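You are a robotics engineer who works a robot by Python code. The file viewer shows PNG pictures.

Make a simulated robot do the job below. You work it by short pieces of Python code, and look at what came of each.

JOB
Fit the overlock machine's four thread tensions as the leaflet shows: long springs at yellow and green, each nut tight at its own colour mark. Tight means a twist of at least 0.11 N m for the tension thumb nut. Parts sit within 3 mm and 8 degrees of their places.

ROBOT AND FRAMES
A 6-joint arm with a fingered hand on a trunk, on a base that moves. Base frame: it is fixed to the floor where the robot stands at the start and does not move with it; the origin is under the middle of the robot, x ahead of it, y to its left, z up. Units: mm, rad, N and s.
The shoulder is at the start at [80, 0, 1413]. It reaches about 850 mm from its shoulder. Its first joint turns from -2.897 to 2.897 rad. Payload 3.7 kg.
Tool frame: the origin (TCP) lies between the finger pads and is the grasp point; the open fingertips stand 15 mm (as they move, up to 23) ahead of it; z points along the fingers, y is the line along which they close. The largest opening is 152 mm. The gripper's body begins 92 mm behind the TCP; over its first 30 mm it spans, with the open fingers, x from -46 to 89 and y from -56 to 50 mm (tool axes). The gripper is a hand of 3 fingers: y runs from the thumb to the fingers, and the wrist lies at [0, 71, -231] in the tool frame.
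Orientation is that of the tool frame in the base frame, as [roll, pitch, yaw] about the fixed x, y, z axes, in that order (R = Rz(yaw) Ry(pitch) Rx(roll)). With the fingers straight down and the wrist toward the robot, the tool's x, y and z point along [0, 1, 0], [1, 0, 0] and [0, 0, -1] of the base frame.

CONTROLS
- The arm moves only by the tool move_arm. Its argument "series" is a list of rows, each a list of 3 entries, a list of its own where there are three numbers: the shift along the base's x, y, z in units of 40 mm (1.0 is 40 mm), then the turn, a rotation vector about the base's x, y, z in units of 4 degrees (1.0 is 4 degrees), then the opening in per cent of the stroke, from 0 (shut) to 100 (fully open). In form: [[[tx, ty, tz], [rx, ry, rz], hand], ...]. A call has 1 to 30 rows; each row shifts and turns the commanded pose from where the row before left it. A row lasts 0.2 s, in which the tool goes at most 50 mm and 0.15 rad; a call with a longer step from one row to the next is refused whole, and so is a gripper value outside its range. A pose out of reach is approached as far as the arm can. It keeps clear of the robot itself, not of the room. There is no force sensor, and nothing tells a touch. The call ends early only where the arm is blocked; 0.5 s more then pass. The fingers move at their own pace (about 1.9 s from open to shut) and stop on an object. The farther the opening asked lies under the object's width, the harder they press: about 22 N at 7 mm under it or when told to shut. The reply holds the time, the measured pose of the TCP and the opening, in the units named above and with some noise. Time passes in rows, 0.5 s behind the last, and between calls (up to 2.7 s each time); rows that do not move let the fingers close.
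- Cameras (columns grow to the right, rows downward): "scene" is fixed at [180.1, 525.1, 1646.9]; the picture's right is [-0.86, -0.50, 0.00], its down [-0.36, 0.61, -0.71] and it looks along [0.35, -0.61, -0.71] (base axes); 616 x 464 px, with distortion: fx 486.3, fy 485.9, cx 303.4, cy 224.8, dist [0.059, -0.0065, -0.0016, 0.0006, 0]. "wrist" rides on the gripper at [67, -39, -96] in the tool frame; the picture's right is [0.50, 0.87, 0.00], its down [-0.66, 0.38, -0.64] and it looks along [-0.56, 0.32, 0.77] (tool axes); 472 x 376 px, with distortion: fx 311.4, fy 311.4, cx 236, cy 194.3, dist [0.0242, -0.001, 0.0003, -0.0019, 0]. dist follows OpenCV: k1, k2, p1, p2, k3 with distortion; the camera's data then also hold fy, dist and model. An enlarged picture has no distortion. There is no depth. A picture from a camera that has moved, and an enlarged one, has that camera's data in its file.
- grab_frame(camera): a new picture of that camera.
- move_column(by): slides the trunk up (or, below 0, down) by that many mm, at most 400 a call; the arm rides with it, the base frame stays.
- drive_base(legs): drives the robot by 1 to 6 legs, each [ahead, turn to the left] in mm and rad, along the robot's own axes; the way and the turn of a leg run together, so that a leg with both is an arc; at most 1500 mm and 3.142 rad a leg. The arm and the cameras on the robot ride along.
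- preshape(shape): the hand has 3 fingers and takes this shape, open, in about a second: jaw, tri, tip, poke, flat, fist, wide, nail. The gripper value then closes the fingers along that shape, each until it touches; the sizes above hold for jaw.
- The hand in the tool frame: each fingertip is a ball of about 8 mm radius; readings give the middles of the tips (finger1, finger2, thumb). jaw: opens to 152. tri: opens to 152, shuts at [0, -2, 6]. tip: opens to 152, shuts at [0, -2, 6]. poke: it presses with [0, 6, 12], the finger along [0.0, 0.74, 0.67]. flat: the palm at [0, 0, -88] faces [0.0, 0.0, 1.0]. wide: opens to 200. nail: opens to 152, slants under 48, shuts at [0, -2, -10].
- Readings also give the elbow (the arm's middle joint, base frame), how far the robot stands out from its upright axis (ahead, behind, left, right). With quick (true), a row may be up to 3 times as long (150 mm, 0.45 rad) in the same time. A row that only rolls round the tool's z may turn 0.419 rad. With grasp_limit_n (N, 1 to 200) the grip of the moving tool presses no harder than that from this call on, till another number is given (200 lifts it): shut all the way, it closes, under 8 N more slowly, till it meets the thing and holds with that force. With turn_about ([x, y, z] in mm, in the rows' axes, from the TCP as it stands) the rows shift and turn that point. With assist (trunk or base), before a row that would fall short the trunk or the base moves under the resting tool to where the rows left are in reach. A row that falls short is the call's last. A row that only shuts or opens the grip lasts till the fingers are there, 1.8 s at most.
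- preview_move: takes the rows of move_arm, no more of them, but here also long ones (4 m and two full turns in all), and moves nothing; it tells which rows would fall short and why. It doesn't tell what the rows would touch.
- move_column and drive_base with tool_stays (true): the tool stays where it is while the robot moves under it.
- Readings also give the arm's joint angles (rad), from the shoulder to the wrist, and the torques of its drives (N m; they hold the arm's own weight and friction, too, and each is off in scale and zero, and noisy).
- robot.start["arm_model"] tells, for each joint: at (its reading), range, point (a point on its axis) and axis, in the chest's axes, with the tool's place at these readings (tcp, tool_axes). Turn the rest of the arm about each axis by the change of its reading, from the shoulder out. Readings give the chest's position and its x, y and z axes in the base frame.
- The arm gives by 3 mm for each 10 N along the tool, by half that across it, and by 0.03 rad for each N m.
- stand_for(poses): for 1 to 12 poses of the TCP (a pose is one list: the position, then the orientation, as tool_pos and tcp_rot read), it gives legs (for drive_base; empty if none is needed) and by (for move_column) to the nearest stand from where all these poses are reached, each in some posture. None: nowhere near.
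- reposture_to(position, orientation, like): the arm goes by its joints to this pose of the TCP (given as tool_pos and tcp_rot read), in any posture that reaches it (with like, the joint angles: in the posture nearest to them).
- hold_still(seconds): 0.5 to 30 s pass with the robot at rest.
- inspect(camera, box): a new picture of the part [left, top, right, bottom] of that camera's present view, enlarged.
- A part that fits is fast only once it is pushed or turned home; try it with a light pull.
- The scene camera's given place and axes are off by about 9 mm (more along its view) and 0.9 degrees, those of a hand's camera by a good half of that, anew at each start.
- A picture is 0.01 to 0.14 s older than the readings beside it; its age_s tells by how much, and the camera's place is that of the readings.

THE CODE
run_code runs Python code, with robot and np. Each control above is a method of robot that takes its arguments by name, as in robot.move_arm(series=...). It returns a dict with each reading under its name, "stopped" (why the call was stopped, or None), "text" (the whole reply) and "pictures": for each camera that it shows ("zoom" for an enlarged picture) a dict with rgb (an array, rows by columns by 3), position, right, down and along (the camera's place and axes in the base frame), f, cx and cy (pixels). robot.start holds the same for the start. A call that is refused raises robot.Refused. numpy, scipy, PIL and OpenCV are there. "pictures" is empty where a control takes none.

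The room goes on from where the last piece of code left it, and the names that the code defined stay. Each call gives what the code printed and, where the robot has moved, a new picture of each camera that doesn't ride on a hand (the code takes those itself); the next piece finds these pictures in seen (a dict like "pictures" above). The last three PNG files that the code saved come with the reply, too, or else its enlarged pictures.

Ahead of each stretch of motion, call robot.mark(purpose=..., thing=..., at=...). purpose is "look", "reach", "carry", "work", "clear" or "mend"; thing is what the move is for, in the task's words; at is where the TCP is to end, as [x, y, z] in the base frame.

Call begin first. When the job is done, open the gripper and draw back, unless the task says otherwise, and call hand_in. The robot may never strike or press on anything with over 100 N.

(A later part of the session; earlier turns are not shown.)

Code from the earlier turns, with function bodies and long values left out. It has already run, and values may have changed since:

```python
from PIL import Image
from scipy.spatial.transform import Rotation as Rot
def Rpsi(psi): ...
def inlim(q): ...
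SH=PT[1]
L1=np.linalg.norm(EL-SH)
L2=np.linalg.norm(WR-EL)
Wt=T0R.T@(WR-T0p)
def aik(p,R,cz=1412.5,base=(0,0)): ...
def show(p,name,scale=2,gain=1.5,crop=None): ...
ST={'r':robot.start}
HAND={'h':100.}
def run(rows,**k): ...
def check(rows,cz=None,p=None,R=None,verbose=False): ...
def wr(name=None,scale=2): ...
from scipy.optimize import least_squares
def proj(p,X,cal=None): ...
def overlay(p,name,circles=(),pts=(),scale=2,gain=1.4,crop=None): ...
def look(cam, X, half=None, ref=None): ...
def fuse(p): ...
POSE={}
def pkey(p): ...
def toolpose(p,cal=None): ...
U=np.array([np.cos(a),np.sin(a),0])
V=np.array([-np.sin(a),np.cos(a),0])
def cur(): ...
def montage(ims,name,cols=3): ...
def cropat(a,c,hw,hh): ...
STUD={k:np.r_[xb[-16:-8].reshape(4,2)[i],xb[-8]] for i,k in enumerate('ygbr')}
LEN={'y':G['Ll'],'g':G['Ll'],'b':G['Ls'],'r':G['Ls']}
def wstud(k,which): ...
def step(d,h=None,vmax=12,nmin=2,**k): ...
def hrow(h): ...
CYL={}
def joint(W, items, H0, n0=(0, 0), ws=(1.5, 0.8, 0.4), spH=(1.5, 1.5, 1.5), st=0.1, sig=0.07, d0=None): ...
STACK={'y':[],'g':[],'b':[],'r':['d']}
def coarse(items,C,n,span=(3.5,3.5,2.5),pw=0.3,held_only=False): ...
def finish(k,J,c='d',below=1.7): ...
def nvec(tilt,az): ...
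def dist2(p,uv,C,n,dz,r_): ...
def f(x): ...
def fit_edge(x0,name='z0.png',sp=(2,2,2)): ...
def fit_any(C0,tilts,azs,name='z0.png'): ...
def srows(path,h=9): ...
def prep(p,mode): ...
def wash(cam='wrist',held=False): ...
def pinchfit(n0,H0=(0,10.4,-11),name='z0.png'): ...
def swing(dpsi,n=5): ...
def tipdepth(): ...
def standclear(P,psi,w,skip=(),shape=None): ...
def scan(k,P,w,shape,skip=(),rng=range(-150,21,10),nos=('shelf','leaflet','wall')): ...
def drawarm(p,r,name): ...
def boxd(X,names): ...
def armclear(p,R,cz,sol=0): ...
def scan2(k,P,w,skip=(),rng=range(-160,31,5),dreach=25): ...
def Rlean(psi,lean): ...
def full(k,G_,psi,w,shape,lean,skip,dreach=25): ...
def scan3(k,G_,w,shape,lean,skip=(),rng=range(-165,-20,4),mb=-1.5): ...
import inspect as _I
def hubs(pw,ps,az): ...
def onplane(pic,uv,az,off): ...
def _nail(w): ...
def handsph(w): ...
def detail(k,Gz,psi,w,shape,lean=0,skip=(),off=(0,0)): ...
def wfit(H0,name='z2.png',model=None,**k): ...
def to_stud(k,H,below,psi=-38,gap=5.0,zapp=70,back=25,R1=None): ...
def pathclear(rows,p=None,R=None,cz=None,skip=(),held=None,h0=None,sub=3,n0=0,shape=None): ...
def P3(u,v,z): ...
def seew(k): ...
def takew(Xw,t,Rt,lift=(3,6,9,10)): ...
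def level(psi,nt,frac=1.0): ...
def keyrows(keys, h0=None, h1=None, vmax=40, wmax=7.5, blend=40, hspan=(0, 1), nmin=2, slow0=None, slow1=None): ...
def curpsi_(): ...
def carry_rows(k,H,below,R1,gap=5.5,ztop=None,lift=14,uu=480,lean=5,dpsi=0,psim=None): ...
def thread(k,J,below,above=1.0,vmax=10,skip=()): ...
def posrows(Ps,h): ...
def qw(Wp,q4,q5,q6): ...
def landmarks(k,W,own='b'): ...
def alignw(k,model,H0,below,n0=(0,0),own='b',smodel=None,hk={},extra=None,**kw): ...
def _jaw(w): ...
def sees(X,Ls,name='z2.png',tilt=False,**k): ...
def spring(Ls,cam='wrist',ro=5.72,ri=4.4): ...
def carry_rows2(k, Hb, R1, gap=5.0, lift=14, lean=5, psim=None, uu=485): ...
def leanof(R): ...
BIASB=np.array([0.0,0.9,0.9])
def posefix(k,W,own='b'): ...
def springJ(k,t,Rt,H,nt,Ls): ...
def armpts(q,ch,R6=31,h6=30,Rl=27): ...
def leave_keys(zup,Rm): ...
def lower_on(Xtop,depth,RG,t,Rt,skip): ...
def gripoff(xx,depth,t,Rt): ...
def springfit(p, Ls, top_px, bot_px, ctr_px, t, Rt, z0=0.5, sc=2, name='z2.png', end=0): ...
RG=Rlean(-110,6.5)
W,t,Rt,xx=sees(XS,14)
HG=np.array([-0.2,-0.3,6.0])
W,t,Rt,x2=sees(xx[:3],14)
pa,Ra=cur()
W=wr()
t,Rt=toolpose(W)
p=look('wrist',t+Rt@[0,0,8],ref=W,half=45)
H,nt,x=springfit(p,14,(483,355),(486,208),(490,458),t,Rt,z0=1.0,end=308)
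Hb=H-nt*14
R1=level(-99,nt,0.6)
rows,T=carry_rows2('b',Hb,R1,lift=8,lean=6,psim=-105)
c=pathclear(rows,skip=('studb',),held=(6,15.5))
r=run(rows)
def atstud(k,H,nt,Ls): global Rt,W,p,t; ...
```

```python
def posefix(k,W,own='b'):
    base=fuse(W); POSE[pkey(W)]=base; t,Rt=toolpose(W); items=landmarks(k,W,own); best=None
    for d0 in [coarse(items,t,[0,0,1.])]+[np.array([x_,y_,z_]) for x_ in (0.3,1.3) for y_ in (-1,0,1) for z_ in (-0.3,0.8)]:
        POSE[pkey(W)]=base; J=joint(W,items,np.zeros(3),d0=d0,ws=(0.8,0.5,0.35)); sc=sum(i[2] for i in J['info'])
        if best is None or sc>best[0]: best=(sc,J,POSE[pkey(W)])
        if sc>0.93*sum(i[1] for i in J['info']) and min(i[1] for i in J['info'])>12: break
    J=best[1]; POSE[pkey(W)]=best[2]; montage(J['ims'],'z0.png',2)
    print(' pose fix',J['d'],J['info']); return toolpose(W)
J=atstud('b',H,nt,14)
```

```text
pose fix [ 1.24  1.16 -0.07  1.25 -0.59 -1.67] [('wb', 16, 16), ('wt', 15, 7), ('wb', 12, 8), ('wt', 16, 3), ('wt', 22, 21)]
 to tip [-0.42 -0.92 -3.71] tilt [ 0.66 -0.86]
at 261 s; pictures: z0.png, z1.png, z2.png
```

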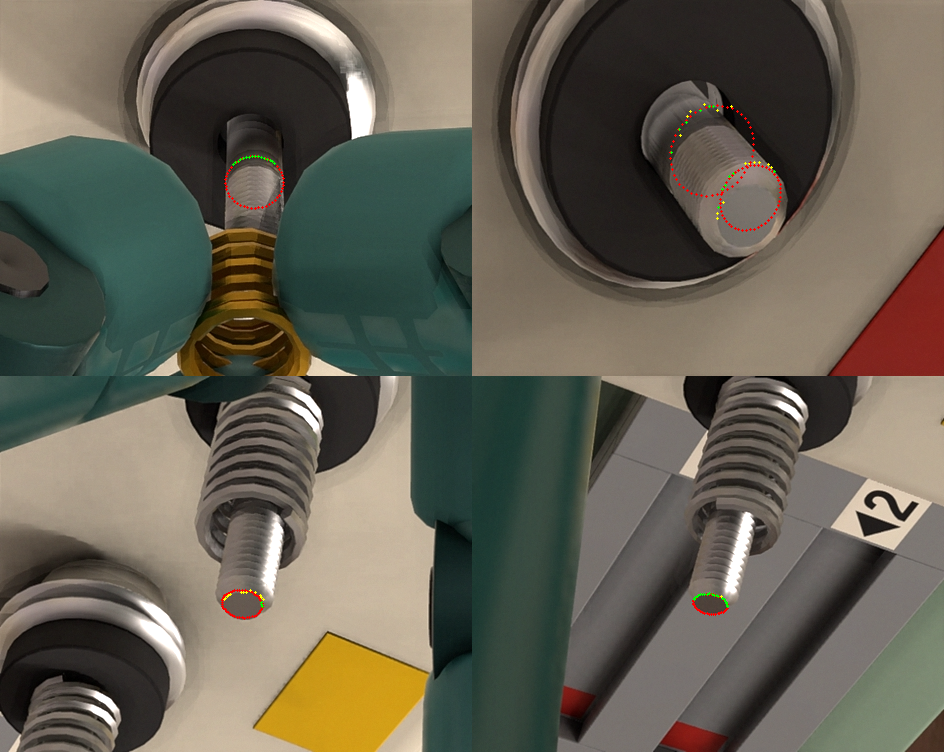

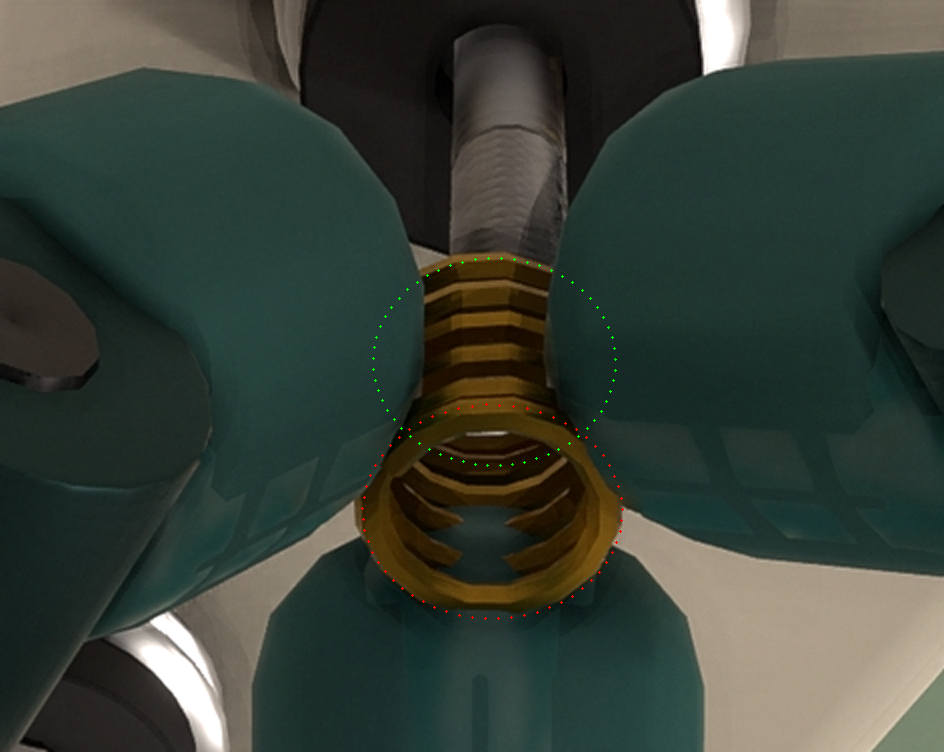

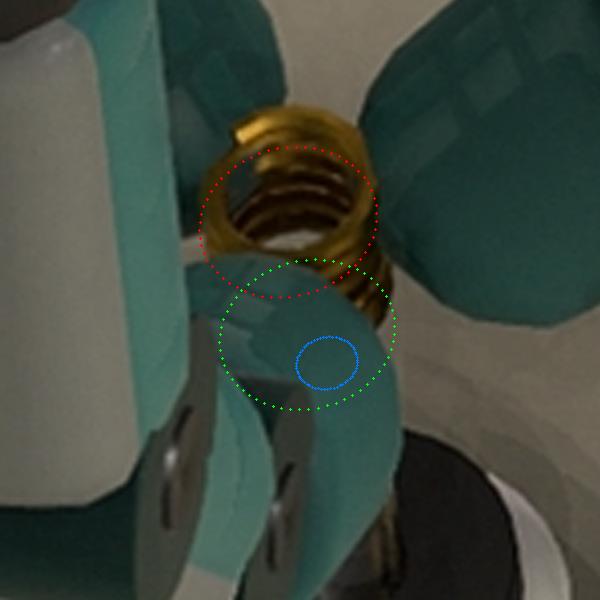

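```python
def posefix(k,W,own='b'):
    base=fuse(W); POSE[pkey(W)]=base; t,Rt=toolpose(W); items=landmarks(k,W,own); best=None
    st=[coarse(items,t,[0,0,1.],pw=0.05,span=(3.5,3.5,3.5))]+[np.array([x_,y_,z_]) for z_ in (0.8,2,-0.4,3) for y_ in (0,-1,1,-2) for x_ in (0.9,)]
    for d0 in st:
        POSE[pkey(W)]=(base[0]+d0,base[1]); J=joint(W,items,np.zeros(3),ws=(0.8,0.5,0.35)); sc=sum(i[2] for i in J['info']); J['d'][:3]+=d0
        if best is None or sc>best[0]: best=(sc,J,POSE[pkey(W)])
        if sc>0.9*sum(i[1] for i in J['info']) and min(i[1] for i in J['info'])>12: break
    J=best[1]; POSE[pkey(W)]=best[2]; montage(J['ims'],'z0.png',2)
    print(' pose fix',J['d'],J['info'],'base',base[0]); return toolpose(W)
J=atstud('b',H,nt,14)
```

```text
pose fix [ 1.    0.45  3.68  0.25  0.13 -0.75] [('wb', 8, 3), ('wt', 17, 9), ('wb', 20, 12), ('wt', 20, 14), ('wt', 15, 13)] base [ 477.53  208.03 1012.49]
 to tip [-0.17 -0.19 -7.46] tilt [ 0.7 -0.8]
at 261 s; pictures: z0.png, z1.png, z2.png
```

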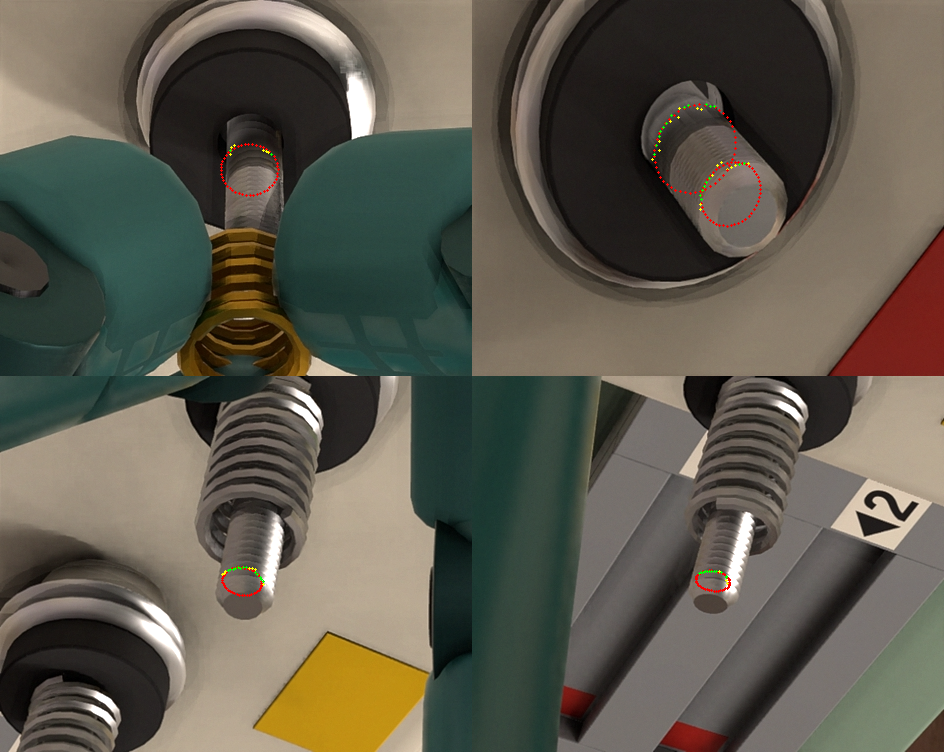

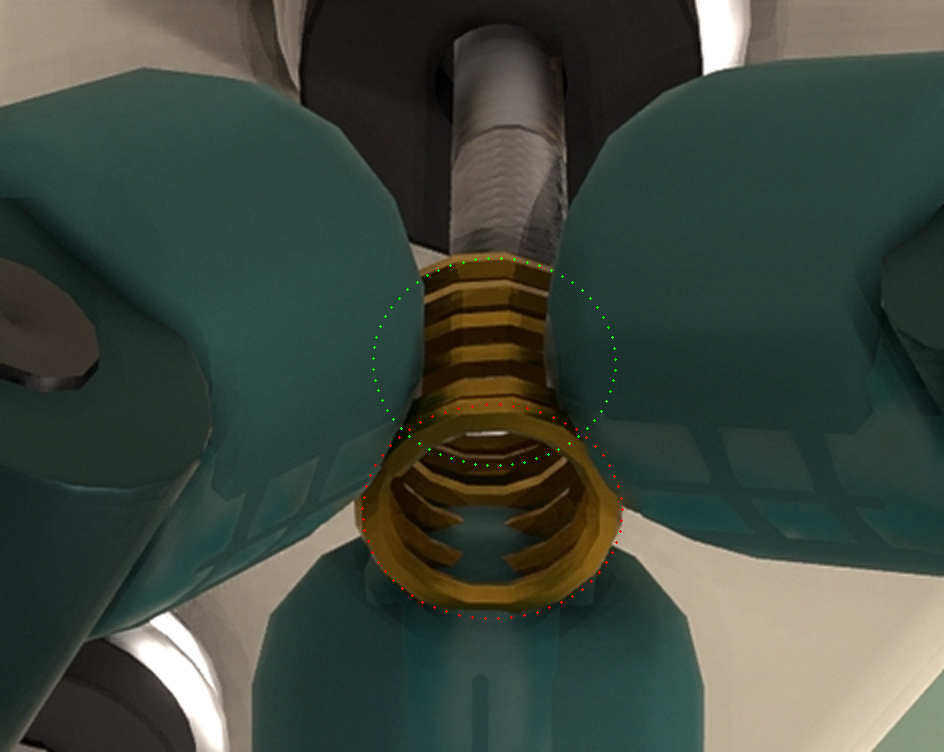

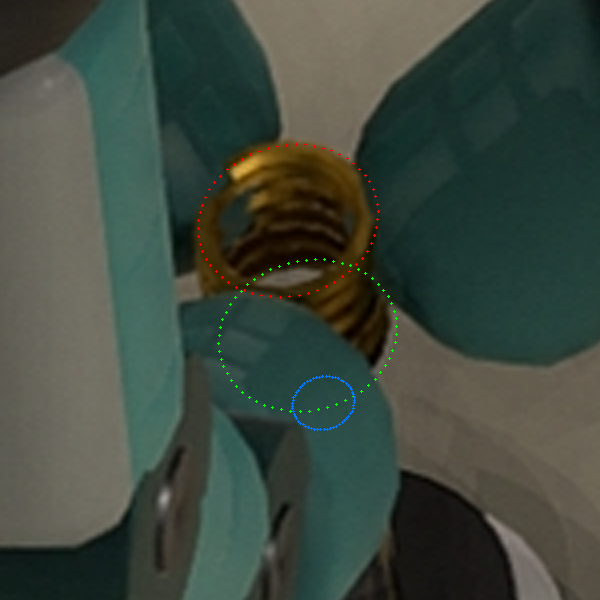

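```python
def seedfix(k,W,pts,own='b'):
    # pts: {index of the landmark picture: pixel of the tip's centre}
    base=fuse(W); POSE[pkey(W)]=base; items=landmarks(k,W,own)
    def f(d):
        POSE[pkey(W)]=(base[0]+d[:3],Rot.from_rotvec(d[3:]/1000).as_matrix()@base[1]); R_=[d[:3]/3,d[3:]/2]
        for i,px in pts.items():
            pp,css,A=items[i]; n=[n for n in STUD if np.allclose(STUD[n],A)][0]; R_.append(proj(pp,A+[0,0,LEN[n]])[0]-px)
        return np.concatenate(R_)
    s=least_squares(f,np.zeros(6)); print(s.x,f(s.x)[6:])
    J=joint(W,items,np.zeros(3),ws=(0.4,0.3)); montage(J['ims'],'z0.png',2); print(' pose fix',s.x[:3]+J['d'][:3],J['info']); return toolpose(W)
t,Rt=seedfix('b',W,{1:(277,216),2:(244,228),3:(239,228)})
J=springJ('b',t,Rt,H,nt,14)
ps=look('scene',t+Rt@[0,0,20]); a=overlay(ps,None,[(J['C']-J['n']*0.6,5.7),(J['C']-J['n']*(14-0.6),5.7),(STUD['b']+[0,0,LEN['b']],2)],scale=4,gain=1.4); Image.fromarray(cropat(a,proj(ps,J['C']-[0,0,10])[0]*4,300,300)).save('z2.png')
```

```text
[ 1.87  0.1   0.95 -0.66 -0.03  2.1 ] [-0.2  -0.29  0.1   1.07  0.21 -0.76]
 pose fix [1.72 0.06 0.77] [('wb', 4, 2), ('wt', 20, 20), ('wb', 2, 1), ('wt', 18, 15), ('wt', 22, 21)]
 to tip [-0.89  0.2  -4.55] tilt [ 0.69 -0.79]
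at 261 s; pictures: z0.png, z2.png
```

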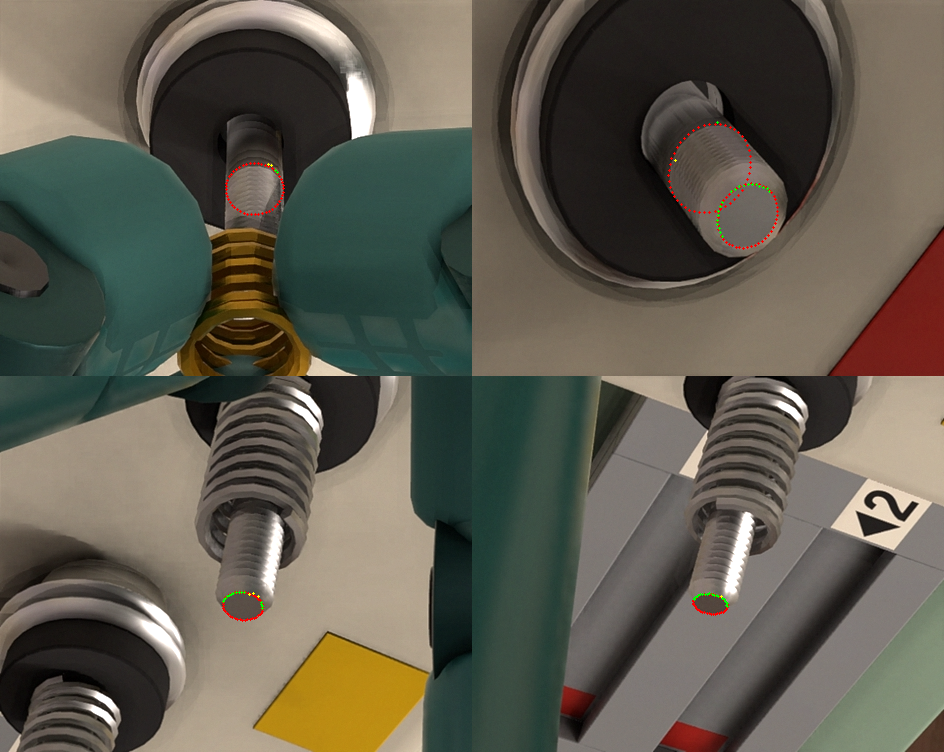

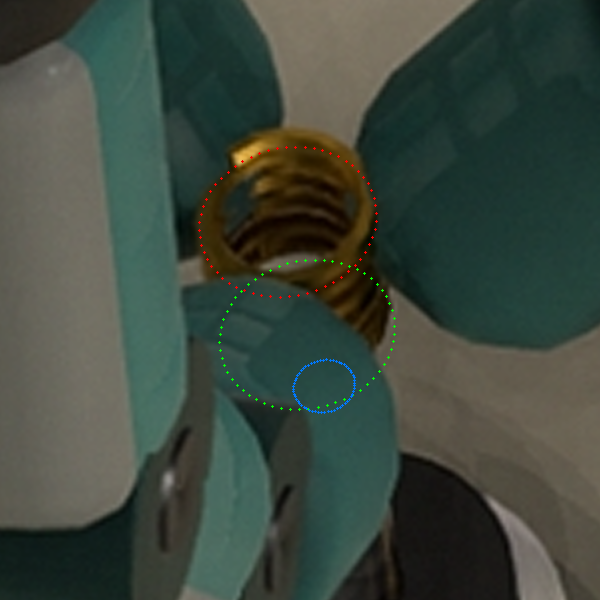

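```python
J['off'][:2]=[-0.85,0.55]
finish('b',J,'S',14.0); print(ST['r']['fingertips'])
```

```text
lower by -28.0 ends 1.0 over the seat
  7 rows, joint margin 0.11, reach margin 198, side {'B'} {'head': 18.5, 'springg': 18.9, 'studg': 20.9, 'studr': 21.1, 'stackg': 22.2, 'stackr': 22.5}
t 263.3 pos [477.0, 208.3, 984.4] rot [-3.125, -0.008, -1.734] w 10.1 cz 1327.0 stop None
 TCP [477.6  208.2  984.89] w 10.1
[[10.6, 6.0, 6.1], [-9.9, 6.1, 5.5], [-0.2, -12.1, 5.0]]
at 263 s; pictures: scene, z1.png
```

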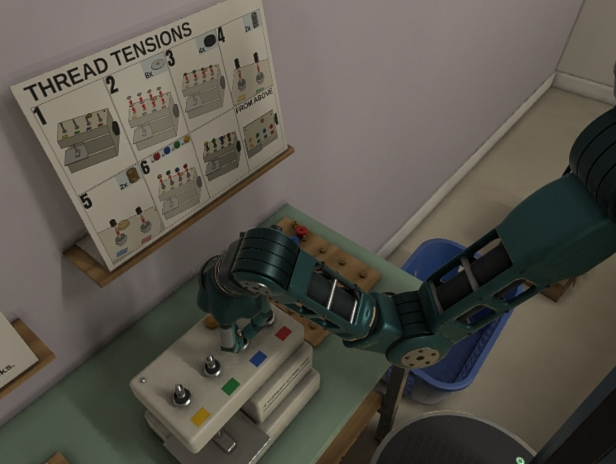

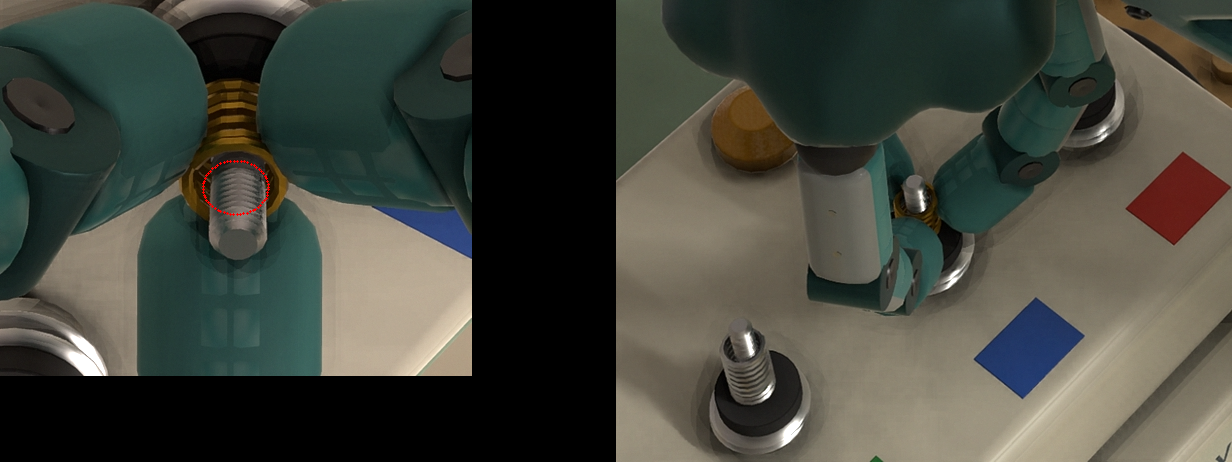

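```python
robot.mark(purpose='clear',thing='short spring',at=[float(v) for v in cur()[0]])
r=run(hrow(12)); print(r['fingertips'])
W=wr(); p=look('wrist',STUD['b']+[0,0,20],ref=W,half=55); show(p,'z0.png',1.0,1.5)
CYL['springb']=(STUD['b'][0],STUD['b'][1],6,983.6)
XS=np.r_[CYL['S2'][:2],806.6]+[-1.3,0,1.6]
for psi,ln in ((-121,2),(-121,4),(-121,6)):
    Rr=Rlean(psi,ln); print(psi,ln); pathclear(hrow(12),XS-[0,0,4.8]-Rr@HG,Rr,skip=('S2',)); pathclear(hrow(12),XS+[0,0,14]-Rr@HG,Rr,skip=('S2',))
RH=Rlean(-121,6); RG=Rlean(-121,3); EH=XS+[0,0,14]-RH@HG
ks=leave_keys(1028,Rlean(-106,6))+[(P3(520,15,925),Rlean(-121,6)),(EH-U*45+V*15+[0,0,28],RH),(EH,RH)]
rows=keyrows(ks,blend=35,slow1=7); c=pathclear(rows,skip=('stackb','springb')); print(check(rows).round(2))
```

```text
t 264.4 pos [476.9, 208.2, 984.4] rot [-3.125, -0.006, -1.732] w 18.1 cz 1327.0 stop None
[[15.4, 7.9, 5.7], [-13.2, 7.8, 6.6], [0.4, -16.8, 5.5]]
-121 2
  1 rows, joint margin 0.14, reach margin 32, side {'B'} {'nr': 4.4, 'arm-shelf': 11.1, 'nb': 12.4, 'peg4': 27.2, 'arm-leaflet': 27.7, 'pin4': 28.7}
  1 rows, joint margin 0.12, reach margin 41, side {'B'} {'arm-shelf': 0.0, 'nr': 8.3, 'arm-leaflet': 15.6, 'nb': 23.3, 'wall': 29.0, 'pin4': 33.6}
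-121 4
  1 rows, joint margin 0.14, reach margin 37, side {'B'} {'nr': 4.3, 'nb': 11.8, 'arm-shelf': 17.3, 'peg4': 27.0, 'pin4': 28.4, 'wall': 30.8}
  1 rows, joint margin 0.12, reach margin 47, side {'B'} {'arm-shelf': 4.7, 'nr': 8.0, 'arm-leaflet': 21.6, 'nb': 23.1, 'wall': 30.8, 'pin4': 33.5}
-121 6
  1 rows, joint margin 0.14, reach margin 42, side {'B'} {'nr': 4.2, 'nb': 11.2, 'arm-shelf': 23.5, 'peg4': 26.7, 'pin4': 28.2, 'wall': 32.7}
  1 rows, joint margin 0.12, reach margin 52, side {'B'} {'nr': 7.7, 'arm-shelf': 10.3, 'nb': 22.8, 'arm-leaflet': 27.5, 'wall': 32.7, 'pin4': 33.5}
  17 rows, joint margin 0.09, reach margin 52, side {'B'} {'studb': 5.1, 'nr': 6.8, 'S2': 10.2, 'arm-shelf': 10.3, 'nb': 18.6, 'springg': 21.1}
[0.15 0.09 0.11 0.16 0.18 0.16 0.13 0.15 0.17 0.2  0.2  0.17 0.14 0.12 0.12 0.12 0.13]
at 264 s; pictures: scene, z0.png
```

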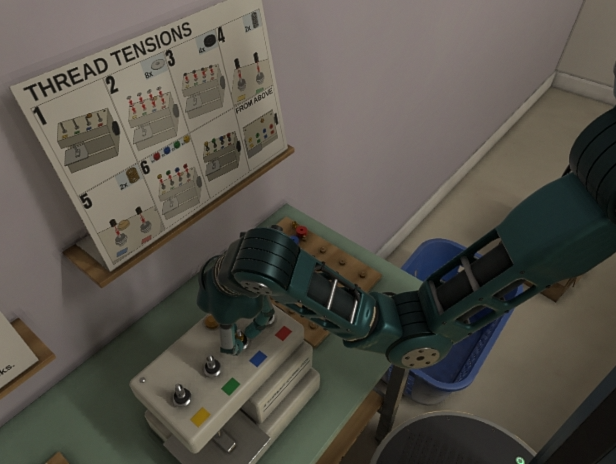

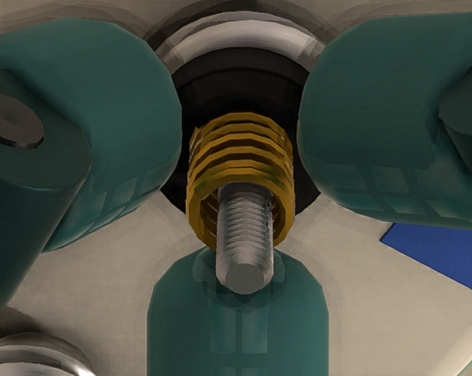

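```python
RH=Rlean(-121,7); EH=XS+[0,0,14]-RH@HG
ks=leave_keys(1028,Rlean(-106,6))+[(P3(520,15,925),Rlean(-121,6)),(EH-U*38+V*12+[0,0,32],RH),(EH,RH)]
rows=keyrows(ks,blend=35,slow1=6); c=pathclear(rows,skip=('stackb','springb')); assert c['m']>4 and c['lim']>0.04 and c['side']=={'B'}
robot.mark(purpose='reach',thing='short spring',at=[float(v) for v in EH-[0,0,19]])
r=run(rows); print(r['fingertips'])
W,t,Rt,xx=sees(XS,14); show(W,'z1.png',2,1.3)
```

```text
17 rows, joint margin 0.09, reach margin 55, side {'B'} {'studb': 5.1, 'nr': 7.3, 'S2': 10.0, 'arm-shelf': 13.3, 'springg': 21.1, 'nb': 21.1}
t 268.3 pos [616.9, -200.4, 826.6] rot [-3.03, 0.036, -2.108] w 19.5 cz 1327.0 stop None
[[15.2, 8.9, 5.9], [-14.8, 9.3, 6.3], [0.8, -17.9, 5.7]]
spring [ 618.58 -200.97  808.56] [-0.  0.] [(44, 17), (33, 23), (45, 32)] tool [ 0.17  0.96 18.57] TCP [ 617.35 -200.82  827.12]
at 268 s; pictures: scene, z2.png, z1.png
```

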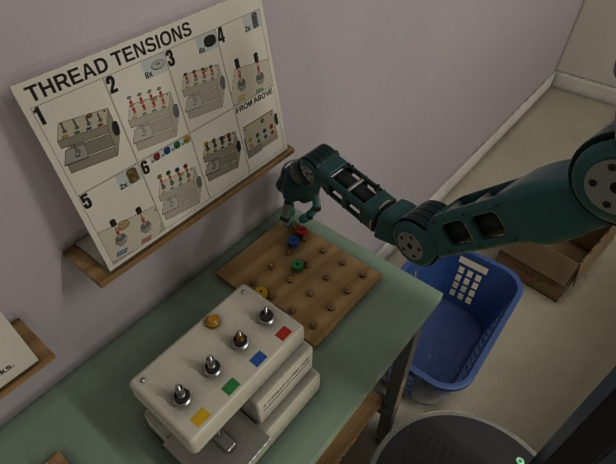

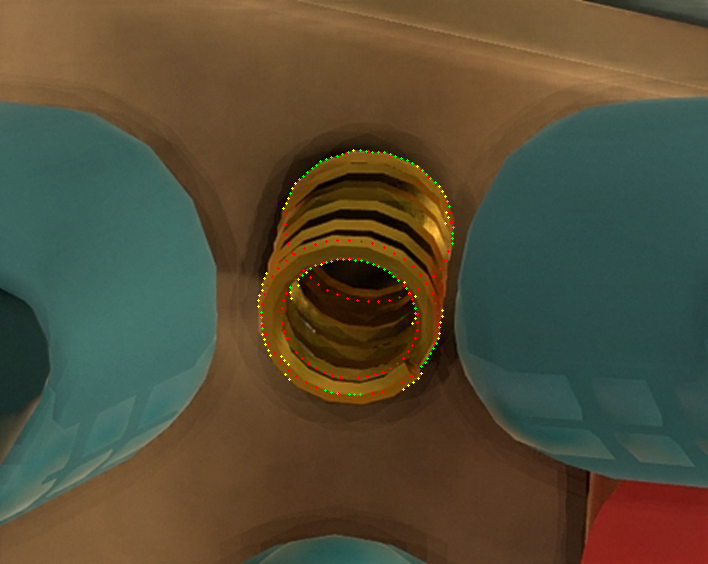

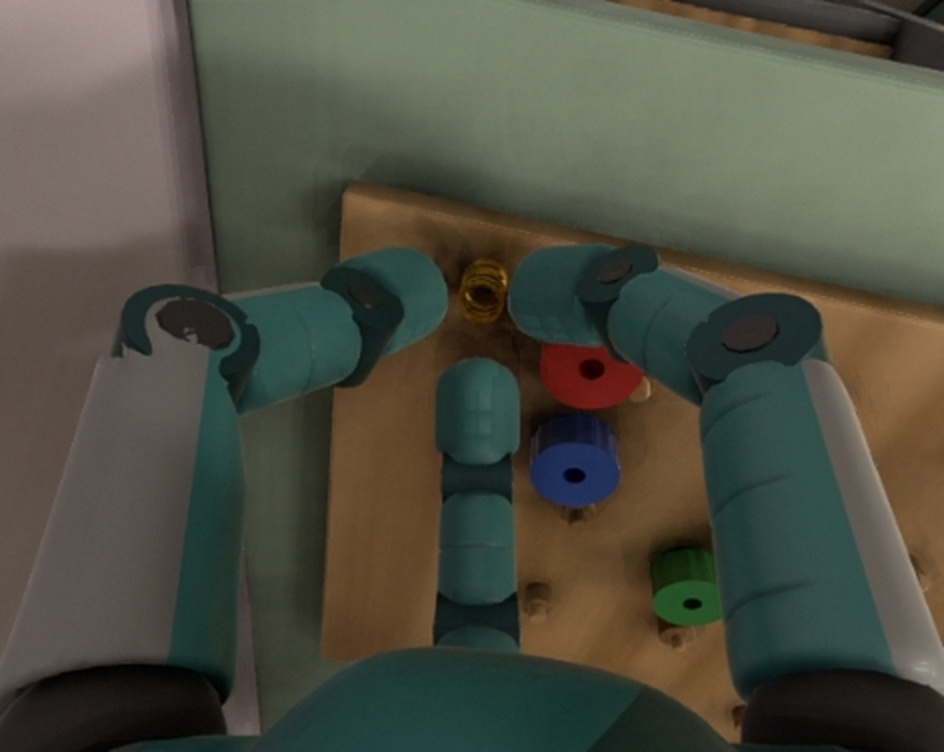

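```python
r=lower_on(xx[:3]+[-0.4,-0.4,0],5.0,RG,t,Rt,('S2',))
W,t,Rt,x2=sees(xx[:3],14); d=gripoff(x2,5.0,t,Rt)
```

```text
4 rows, joint margin 0.13, reach margin 35, side {'B'} {'nr': 3.9, 'nb': 11.9, 'arm-shelf': 14.4, 'peg4': 26.7, 'pin4': 28.1, 'wall': 30.4}
t 269.3 pos [618.0, -200.3, 811.6] rot [-3.089, 0.019, -2.108] w 19.5 cz 1327.0 stop None
spring [ 619.35 -201.38  808.62] [0. 0.] [(46, 17), (33, 26), (44, 40)] tool [-0.6  -1.25  1.94] TCP [ 617.86 -201.24  810.49]
 grip offset [ 0.79 -0.1  -0.89]
at 269 s; pictures: scene, z2.png
```

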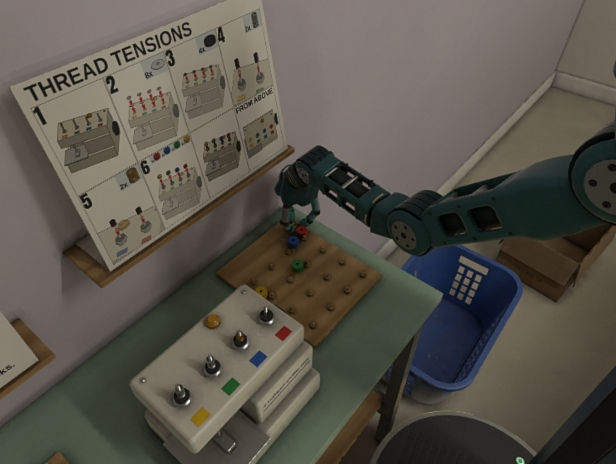

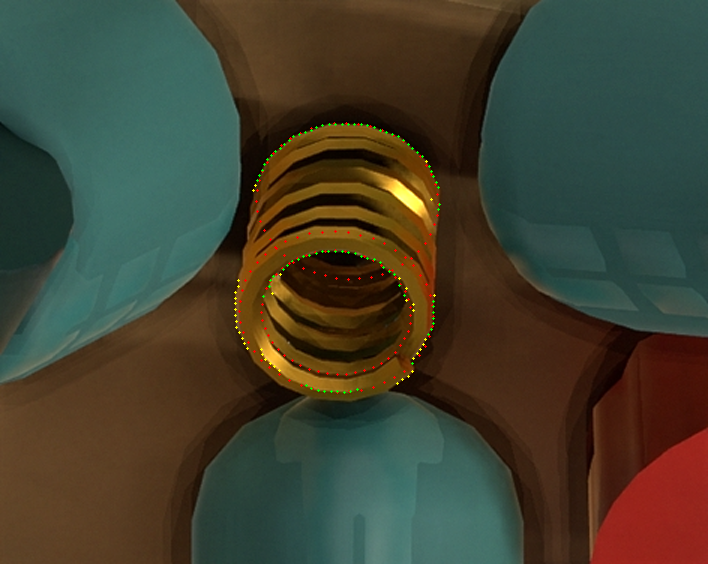

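```python
r=run(step([0.7,-0.1,-0.9],nmin=1)+hrow(HAND['h'])+hrow(0)*4,grasp_limit_n=5); print(r['fingertips']); assert 8<r['gripper_width']<12.5
robot.mark(purpose='carry',thing='short spring',at=[float(v) for v in np.r_[STUD['r'][:2],986]])
pa,Ra=cur(); rows=keyrows([(pa,Ra),(pa+[0,0,4],Ra),(pa+[0,0,22],Rlean(-121,8))],blend=2,slow0=3,slow1=5,vmax=9); c=pathclear(rows,skip=('S2',),held=(6,15.5)); assert c['m']>3
r=run(rows); print(r['fingertips'])
W=wr(); t,Rt=toolpose(W); p=look('wrist',t+Rt@[0,0,8],ref=W,half=45); show(p,'z1.png',2,1.8)
```

```text
t 271.4 pos [618.2, -202.3, 809.6] rot [-3.089, 0.019, -2.11] w 10.2 cz 1327.0 stop None
[[10.8, 6.5, 6.3], [-10.1, 6.0, 6.2], [0.0, -13.1, 5.8]]
  4 rows, joint margin 0.12, reach margin 35, side {'B'} {'nr': 3.9, 'arm-shelf': 12.2, 'nb': 15.2, 'peg4': 28.1, 'arm-leaflet': 29.0, 'pin4': 29.4}
t 272.5 pos [618.9, -202.2, 833.0] rot [-3.012, 0.053, -2.106] w 10.3 cz 1327.0 stop None
[[10.8, 6.5, 6.3], [-10.1, 6.0, 6.2], [0.0, -13.1, 5.8]]
at 273 s; pictures: scene, z1.png
```

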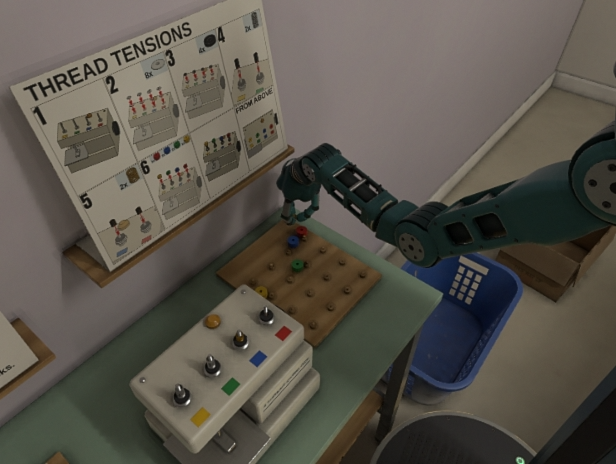

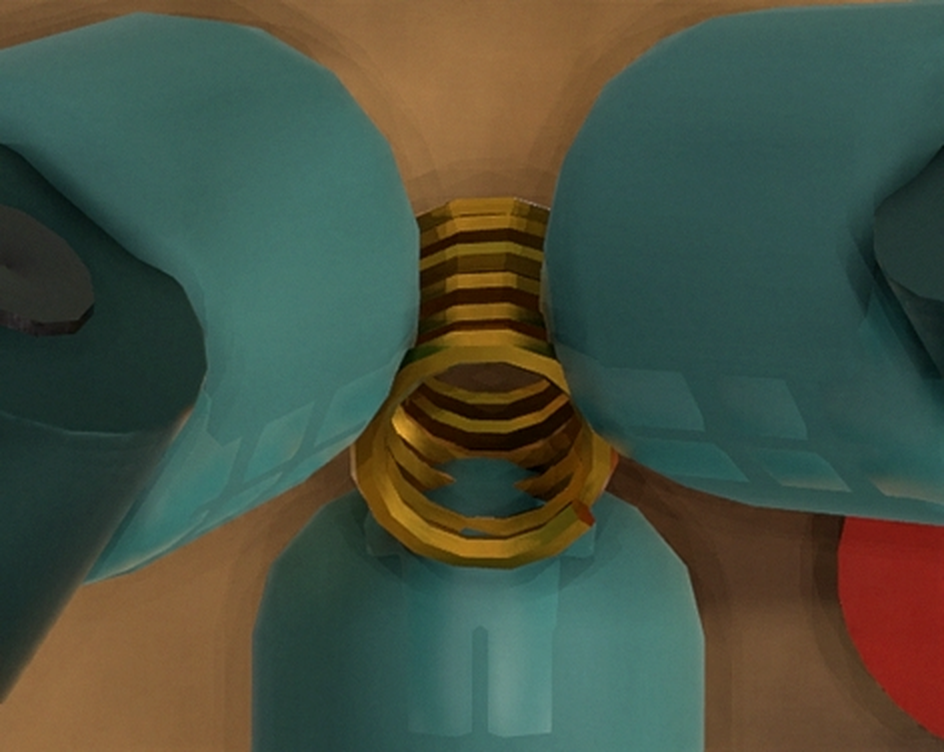

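```python
H,nt,x=springfit(p,14,(480,346),(484,198),(484,460),t,Rt,z0=1.0,end=125)
Hb=H-nt*14; R1=level(-96,nt,0.6); print(Hb,leanof(R1)); CYL.pop('S2')
exec(_I.getsource(carry_rows2).replace('V*(12 if v0<0 else 0)','V*(12 if v0<0 else 0)') if False else '')
pa,Ra=cur(); T=STUD['r']+[0,0,LEN['r']+5]-R1@Hb-BIASB
ks=[(pa,Ra),(pa-U*30+V*12+[0,0,22],Rlean(-121,8)),(P3(520,15,925),Rlean(-120,6)),(P3(475,130,1005),Rlean(-106,5)),(T+[0,0,10],R1),(T,R1)]
rows=keyrows(ks,blend=40,slow1=7); c=pathclear(rows,skip=('studr',),held=(6,15.5)); print(check(rows).round(2)); assert c['m']>8 and c['lim']>0.025 and c['side']=={'B'}
r=run(rows); print(r['fingertips']); assert 8<r['gripper_width']<12.5
def landmarks(k,W,own='b'):
    items=[]
    hasS=lambda n:any(c in STACK[n] for c in 'LS')
    p=look('wrist',STUD[k]+[0,0,LEN[k]-14],ref=W,half=45)
    css=wstud(k,own)
    for c in css:
        if c['id']=='b': c['arcs']=[(-50,51)]; c['sign']=0
    if css: items.append((p,css,STUD[k]))
    for n in 'rbgy':
        if n==k or 'n' in STACK[n]: continue
        X=STUD[n]+[0,0,LEN[n]-6]; u,v=proj(W,X)[0]
        if not (15<u<457 and 15<v<361): continue
        p=look('wrist',X,ref=W,half=40); css=wstud(n,'t')
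        for c in css: c['nf']=True; c['arcs']=[(0,360)]
        items.append((p,css,STUD[n]))
    return items
J=atstud('r',H,nt,14)
```

```text
top in tool [0.01 0.37 1.08] bottom [-0.07  0.76 15.07] tilt [-6.73  0.12] res [-0.03 -0.05  0.03 -0.18 -0.13] 52 19
[-0.07  0.76 15.07] 0.9680661989740698
  14 rows, joint margin 0.05, reach margin 62, side {'B'} {'nr': 10.7, 'arm-shelf': 12.7, 'shelf': 21.6, 'nb': 24.6, 'stackr': 28.1, 'pin4': 30.8}
[0.12 0.12 0.13 0.16 0.18 0.19 0.17 0.15 0.13 0.12 0.09 0.06 0.05 0.07]
t 275.8 pos [466.8, 149.9, 1012.9] rot [-3.124, -0.007, -1.676] w 9.6 cz 1327.0 stop None
[[10.8, 6.5, 6.3], [-11.6, 5.3, 6.0], [-0.1, -12.6, 6.3]]
 pose fix [ 1.06 -0.41  1.63 -0.03  0.82 -4.24] [('wb', 17, 17), ('wt', 42, 35), ('wt', 44, 40), ('wt', 0, 0)] base [ 466.41  149.48 1012.5 ]
 to tip [ 0.    0.16 -5.05] tilt [ 0.61 -0.01]
at 276 s; pictures: scene, z0.png, z1.png, z2.png
```

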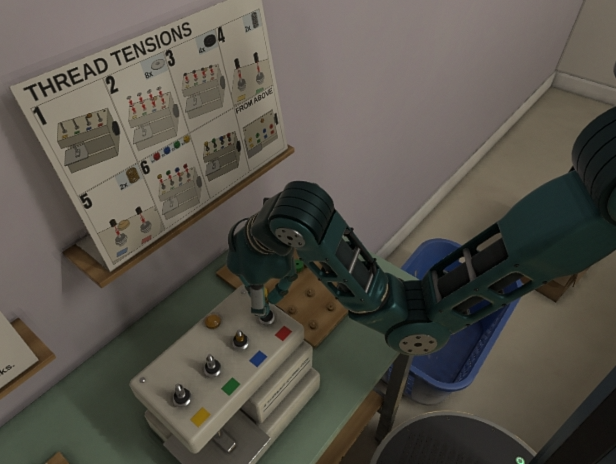

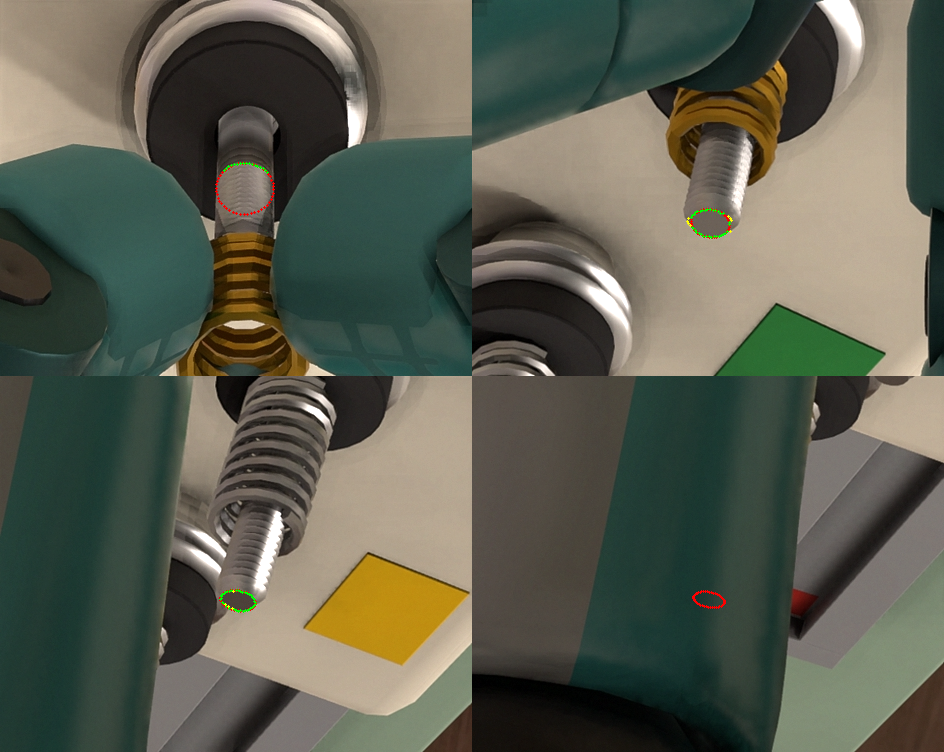

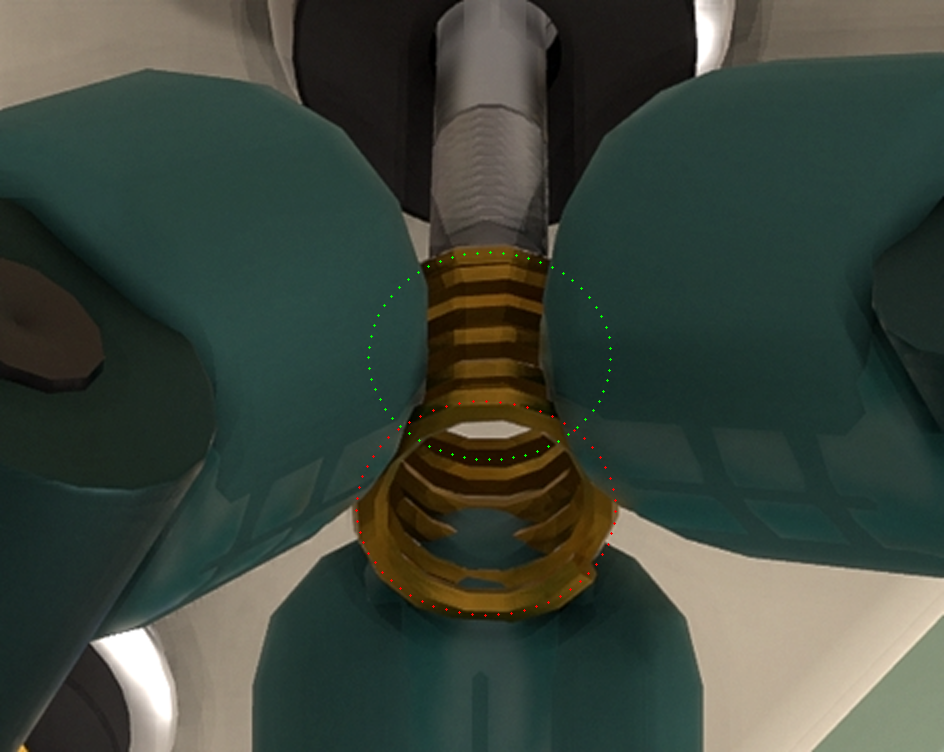

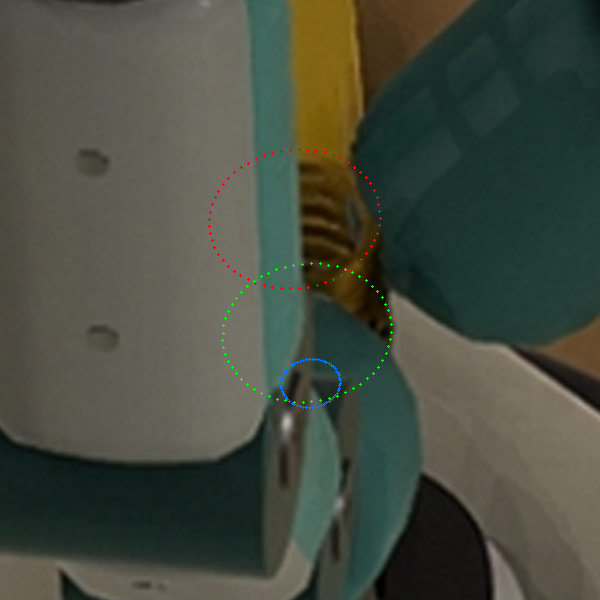

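```python
J['off'][:2]=[0,0.3]
finish('r',J,'S',14.0); print(ST['r']['fingertips'])
```

```text
lower by -28.5 ends 1.0 over the seat
  5 rows, joint margin 0.07, reach margin 238, side {'B'} {'head': 18.9, 'studb': 23.0, 'springb': 23.2, 'stackb': 23.4, 'knob': 46.9, 'body': 58.4}
t 277.2 pos [467.0, 151.6, 983.3] rot [-3.123, -0.006, -1.675] w 9.6 cz 1327.0 stop None
 TCP [467.17 150.46 983.8 ] w 9.6
[[10.8, 6.5, 6.3], [-11.6, 5.3, 6.0], [-0.5, -11.7, 4.8]]
at 277 s; pictures: scene, z1.png
```

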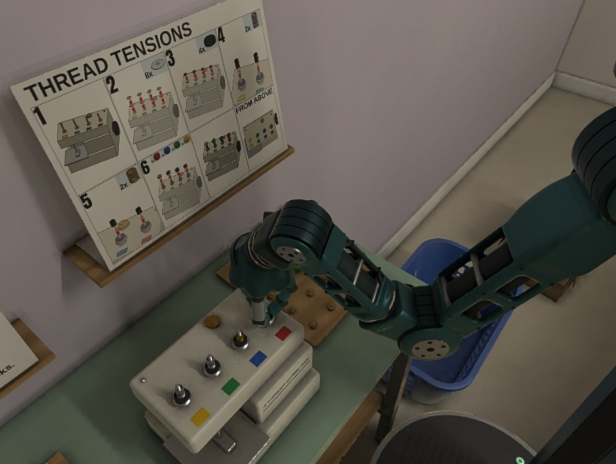

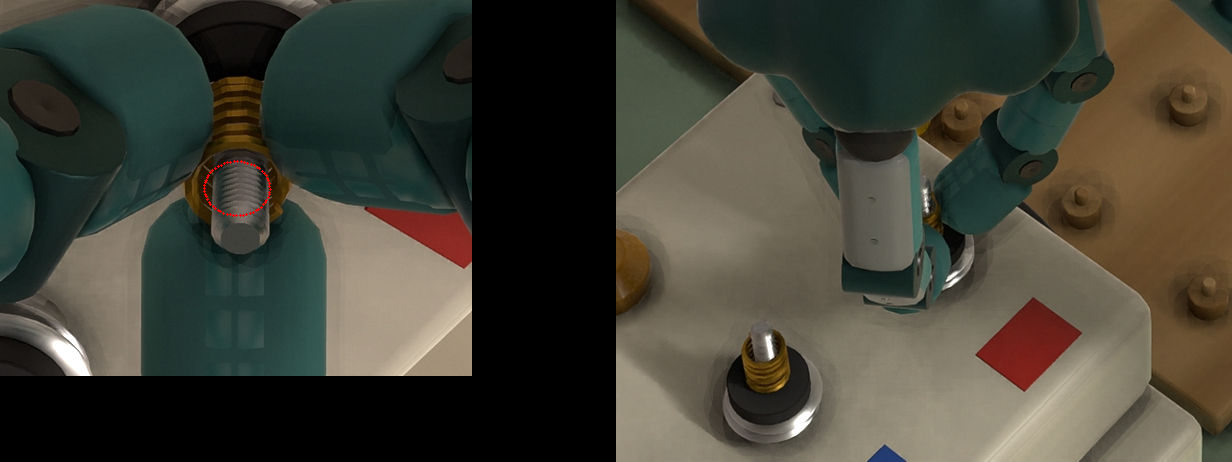

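```python
robot.mark(purpose='clear',thing='short spring',at=[float(v) for v in cur()[0]])
r=run(hrow(24.5),grasp_limit_n=200); print(r['fingertips'],r['joint torques'])
W=wr(); p=look('wrist',STUD['r']+[0,0,20],ref=W,half=55); show(p,'z0.png',1.0,1.5)
CYL['springr']=(STUD['r'][0],STUD['r'][1],6,983.6)
def strokes(k,cz,z,tilt=(0,0),m=0.04):
    ok=[]
    for psi in range(-40,-330,-1):
        Rr=Rpsi(psi)@Rot.from_rotvec(np.radians([tilt[0],tilt[1],0])).as_matrix()
        so=aik(np.r_[STUD[k][:2],z]-Rr@[0,0,6],Rr,cz)
        good=bool(so) and inlim(so[0])>m and L1+L2-np.linalg.norm(np.r_[STUD[k][:2],z]-Rr@[0,0,6]+Rr@Wt-SH-[0,0,cz])>10
        if good and (ok or so[0][6]<0): ok.append(psi)
        elif ok: break
    return (ok[0],ok[-1],ok[0]-ok[-1]) if ok else None
for k in 'rbgy':
    z=STUD[k][2]+LEN[k]+8
    print(k,[(cz,strokes(k,cz,z)) for cz in (1327,1400,1440,1475)])
for tilt in ((8,0),(-8,0),(0,8),(0,-8)): print(tilt,strokes('r',1475,1002,tilt),strokes('y',1475,1009,tilt))
```

```text
t 278.6 pos [466.9, 151.6, 983.0] rot [-3.123, -0.005, -1.674] w 38.3 cz 1327.0 stop None
[[22.9, 12.9, 6.2], [-23.1, 14.0, 6.8], [0.1, -27.3, 6.1]] [0.61, 11.79, 1.48, 4.7, -0.15, 0.46, 0.03]
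r [(1327, (-85, -106, 21)), (1400, (-81, -138, 57)), (1440, (-80, -149, 69)), (1475, (-79, -159, 80))]
b [(1327, (-77, -114, 37)), (1400, (-74, -138, 64)), (1440, (-73, -149, 76)), (1475, (-72, -159, 87))]
g [(1327, (-71, -120, 49)), (1400, (-68, -141, 73)), (1440, (-67, -152, 85)), (1475, (-67, -164, 97))]
y [(1327, (-65, -131, 66)), (1400, (-63, -152, 89)), (1440, (-62, -167, 105)), (1475, (-61, -155, 94))]
(8, 0) (-78, -159, 81) (-60, -144, 84)
(-8, 0) (-80, -159, 79) (-62, -179, 117)
(0, 8) (-78, -154, 76) (-60, -127, 67)
(0, -8) (-80, -165, 85) (-63, -177, 114)
at 279 s; pictures: scene, z0.png
```

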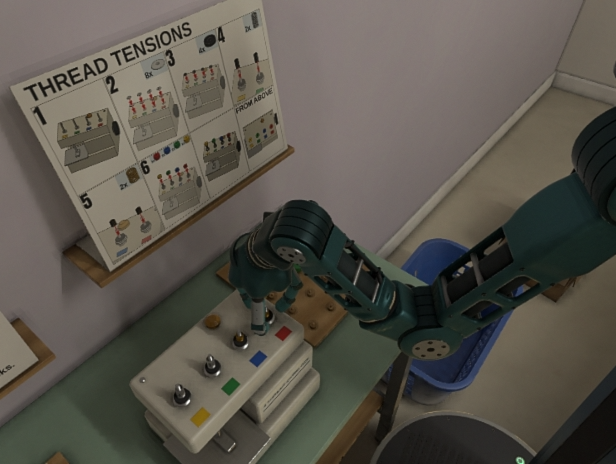

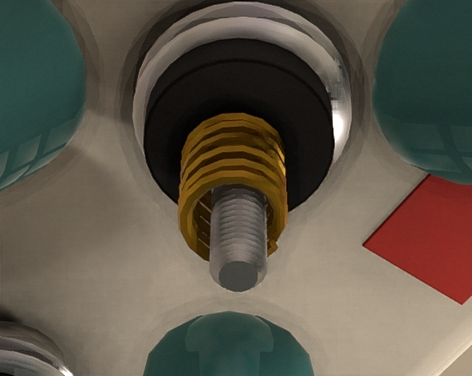

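```python
HN=np.array([0,0,6.0])
XN=np.r_[CYL['ny'][:2],811.3]+[-1.5,0,1.6]; RG=Rpsi(-170); EH=XN+[0,0,11]-RG@HN
pa,Ra=cur()
ks=[(pa,Ra),(np.r_[pa[:2],1010],Ra),(np.r_[pa[:2],1024]+U*6-V*10,Ra),(P3(480,125,1000),Rlean(-108,5)),(P3(522,85,905),Rlean(-140,3)),(EH+[0,0,25]-V*5,RG),(EH,RG)]
rows=keyrows(ks,blend=35,slow1=6); c=pathclear(rows,skip=('stackr','springr')); print(check(rows).round(2)); pathclear(hrow(24.5),EH-[0,0,18],RG,skip=('ny',))
assert c['m']>4 and c['lim']>0.03 and c['side']=={'B'}
robot.mark(purpose='reach',thing='yellow thumb nut',at=[float(v) for v in EH-[0,0,18]])
r=run(rows); print(r['fingertips'])
W=wr('z1.png'); t,Rt=toolpose(W); p=look('wrist',XN-[0,0,7],ref=W,half=60); overlay(p,'z2.png',[(XN,13.35),(XN,3.35),(XN-[0,0,18.5],14)],scale=2,gain=1.5)
```

```text
16 rows, joint margin 0.06, reach margin 50, side {'B'} {'studr': 8.1, 'ny': 8.4, 'pin3': 15.3, 'peg3': 17.4, 'stackb': 19.5, 'studb': 20.1}
[0.13 0.06 0.07 0.12 0.15 0.24 0.29 0.32 0.35 0.36 0.34 0.32 0.29 0.29 0.33 0.35]
  1 rows, joint margin 0.41, reach margin 41, side set() {'peg3': 5.0, 'pin3': 8.5, 'peg7': 17.7, 'pin7': 19.5, 'pd8': 28.4, 'wheel': 28.4}
t 282.2 pos [573.1, 17.6, 831.4] rot [3.14, -0.003, -2.971] w 37.0 cz 1327.0 stop None
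[[22.9, 12.9, 6.2], [-23.1, 14.0, 6.8], [0.1, -27.3, 6.1]]
at 282 s; pictures: scene, z1.png, z2.png
```

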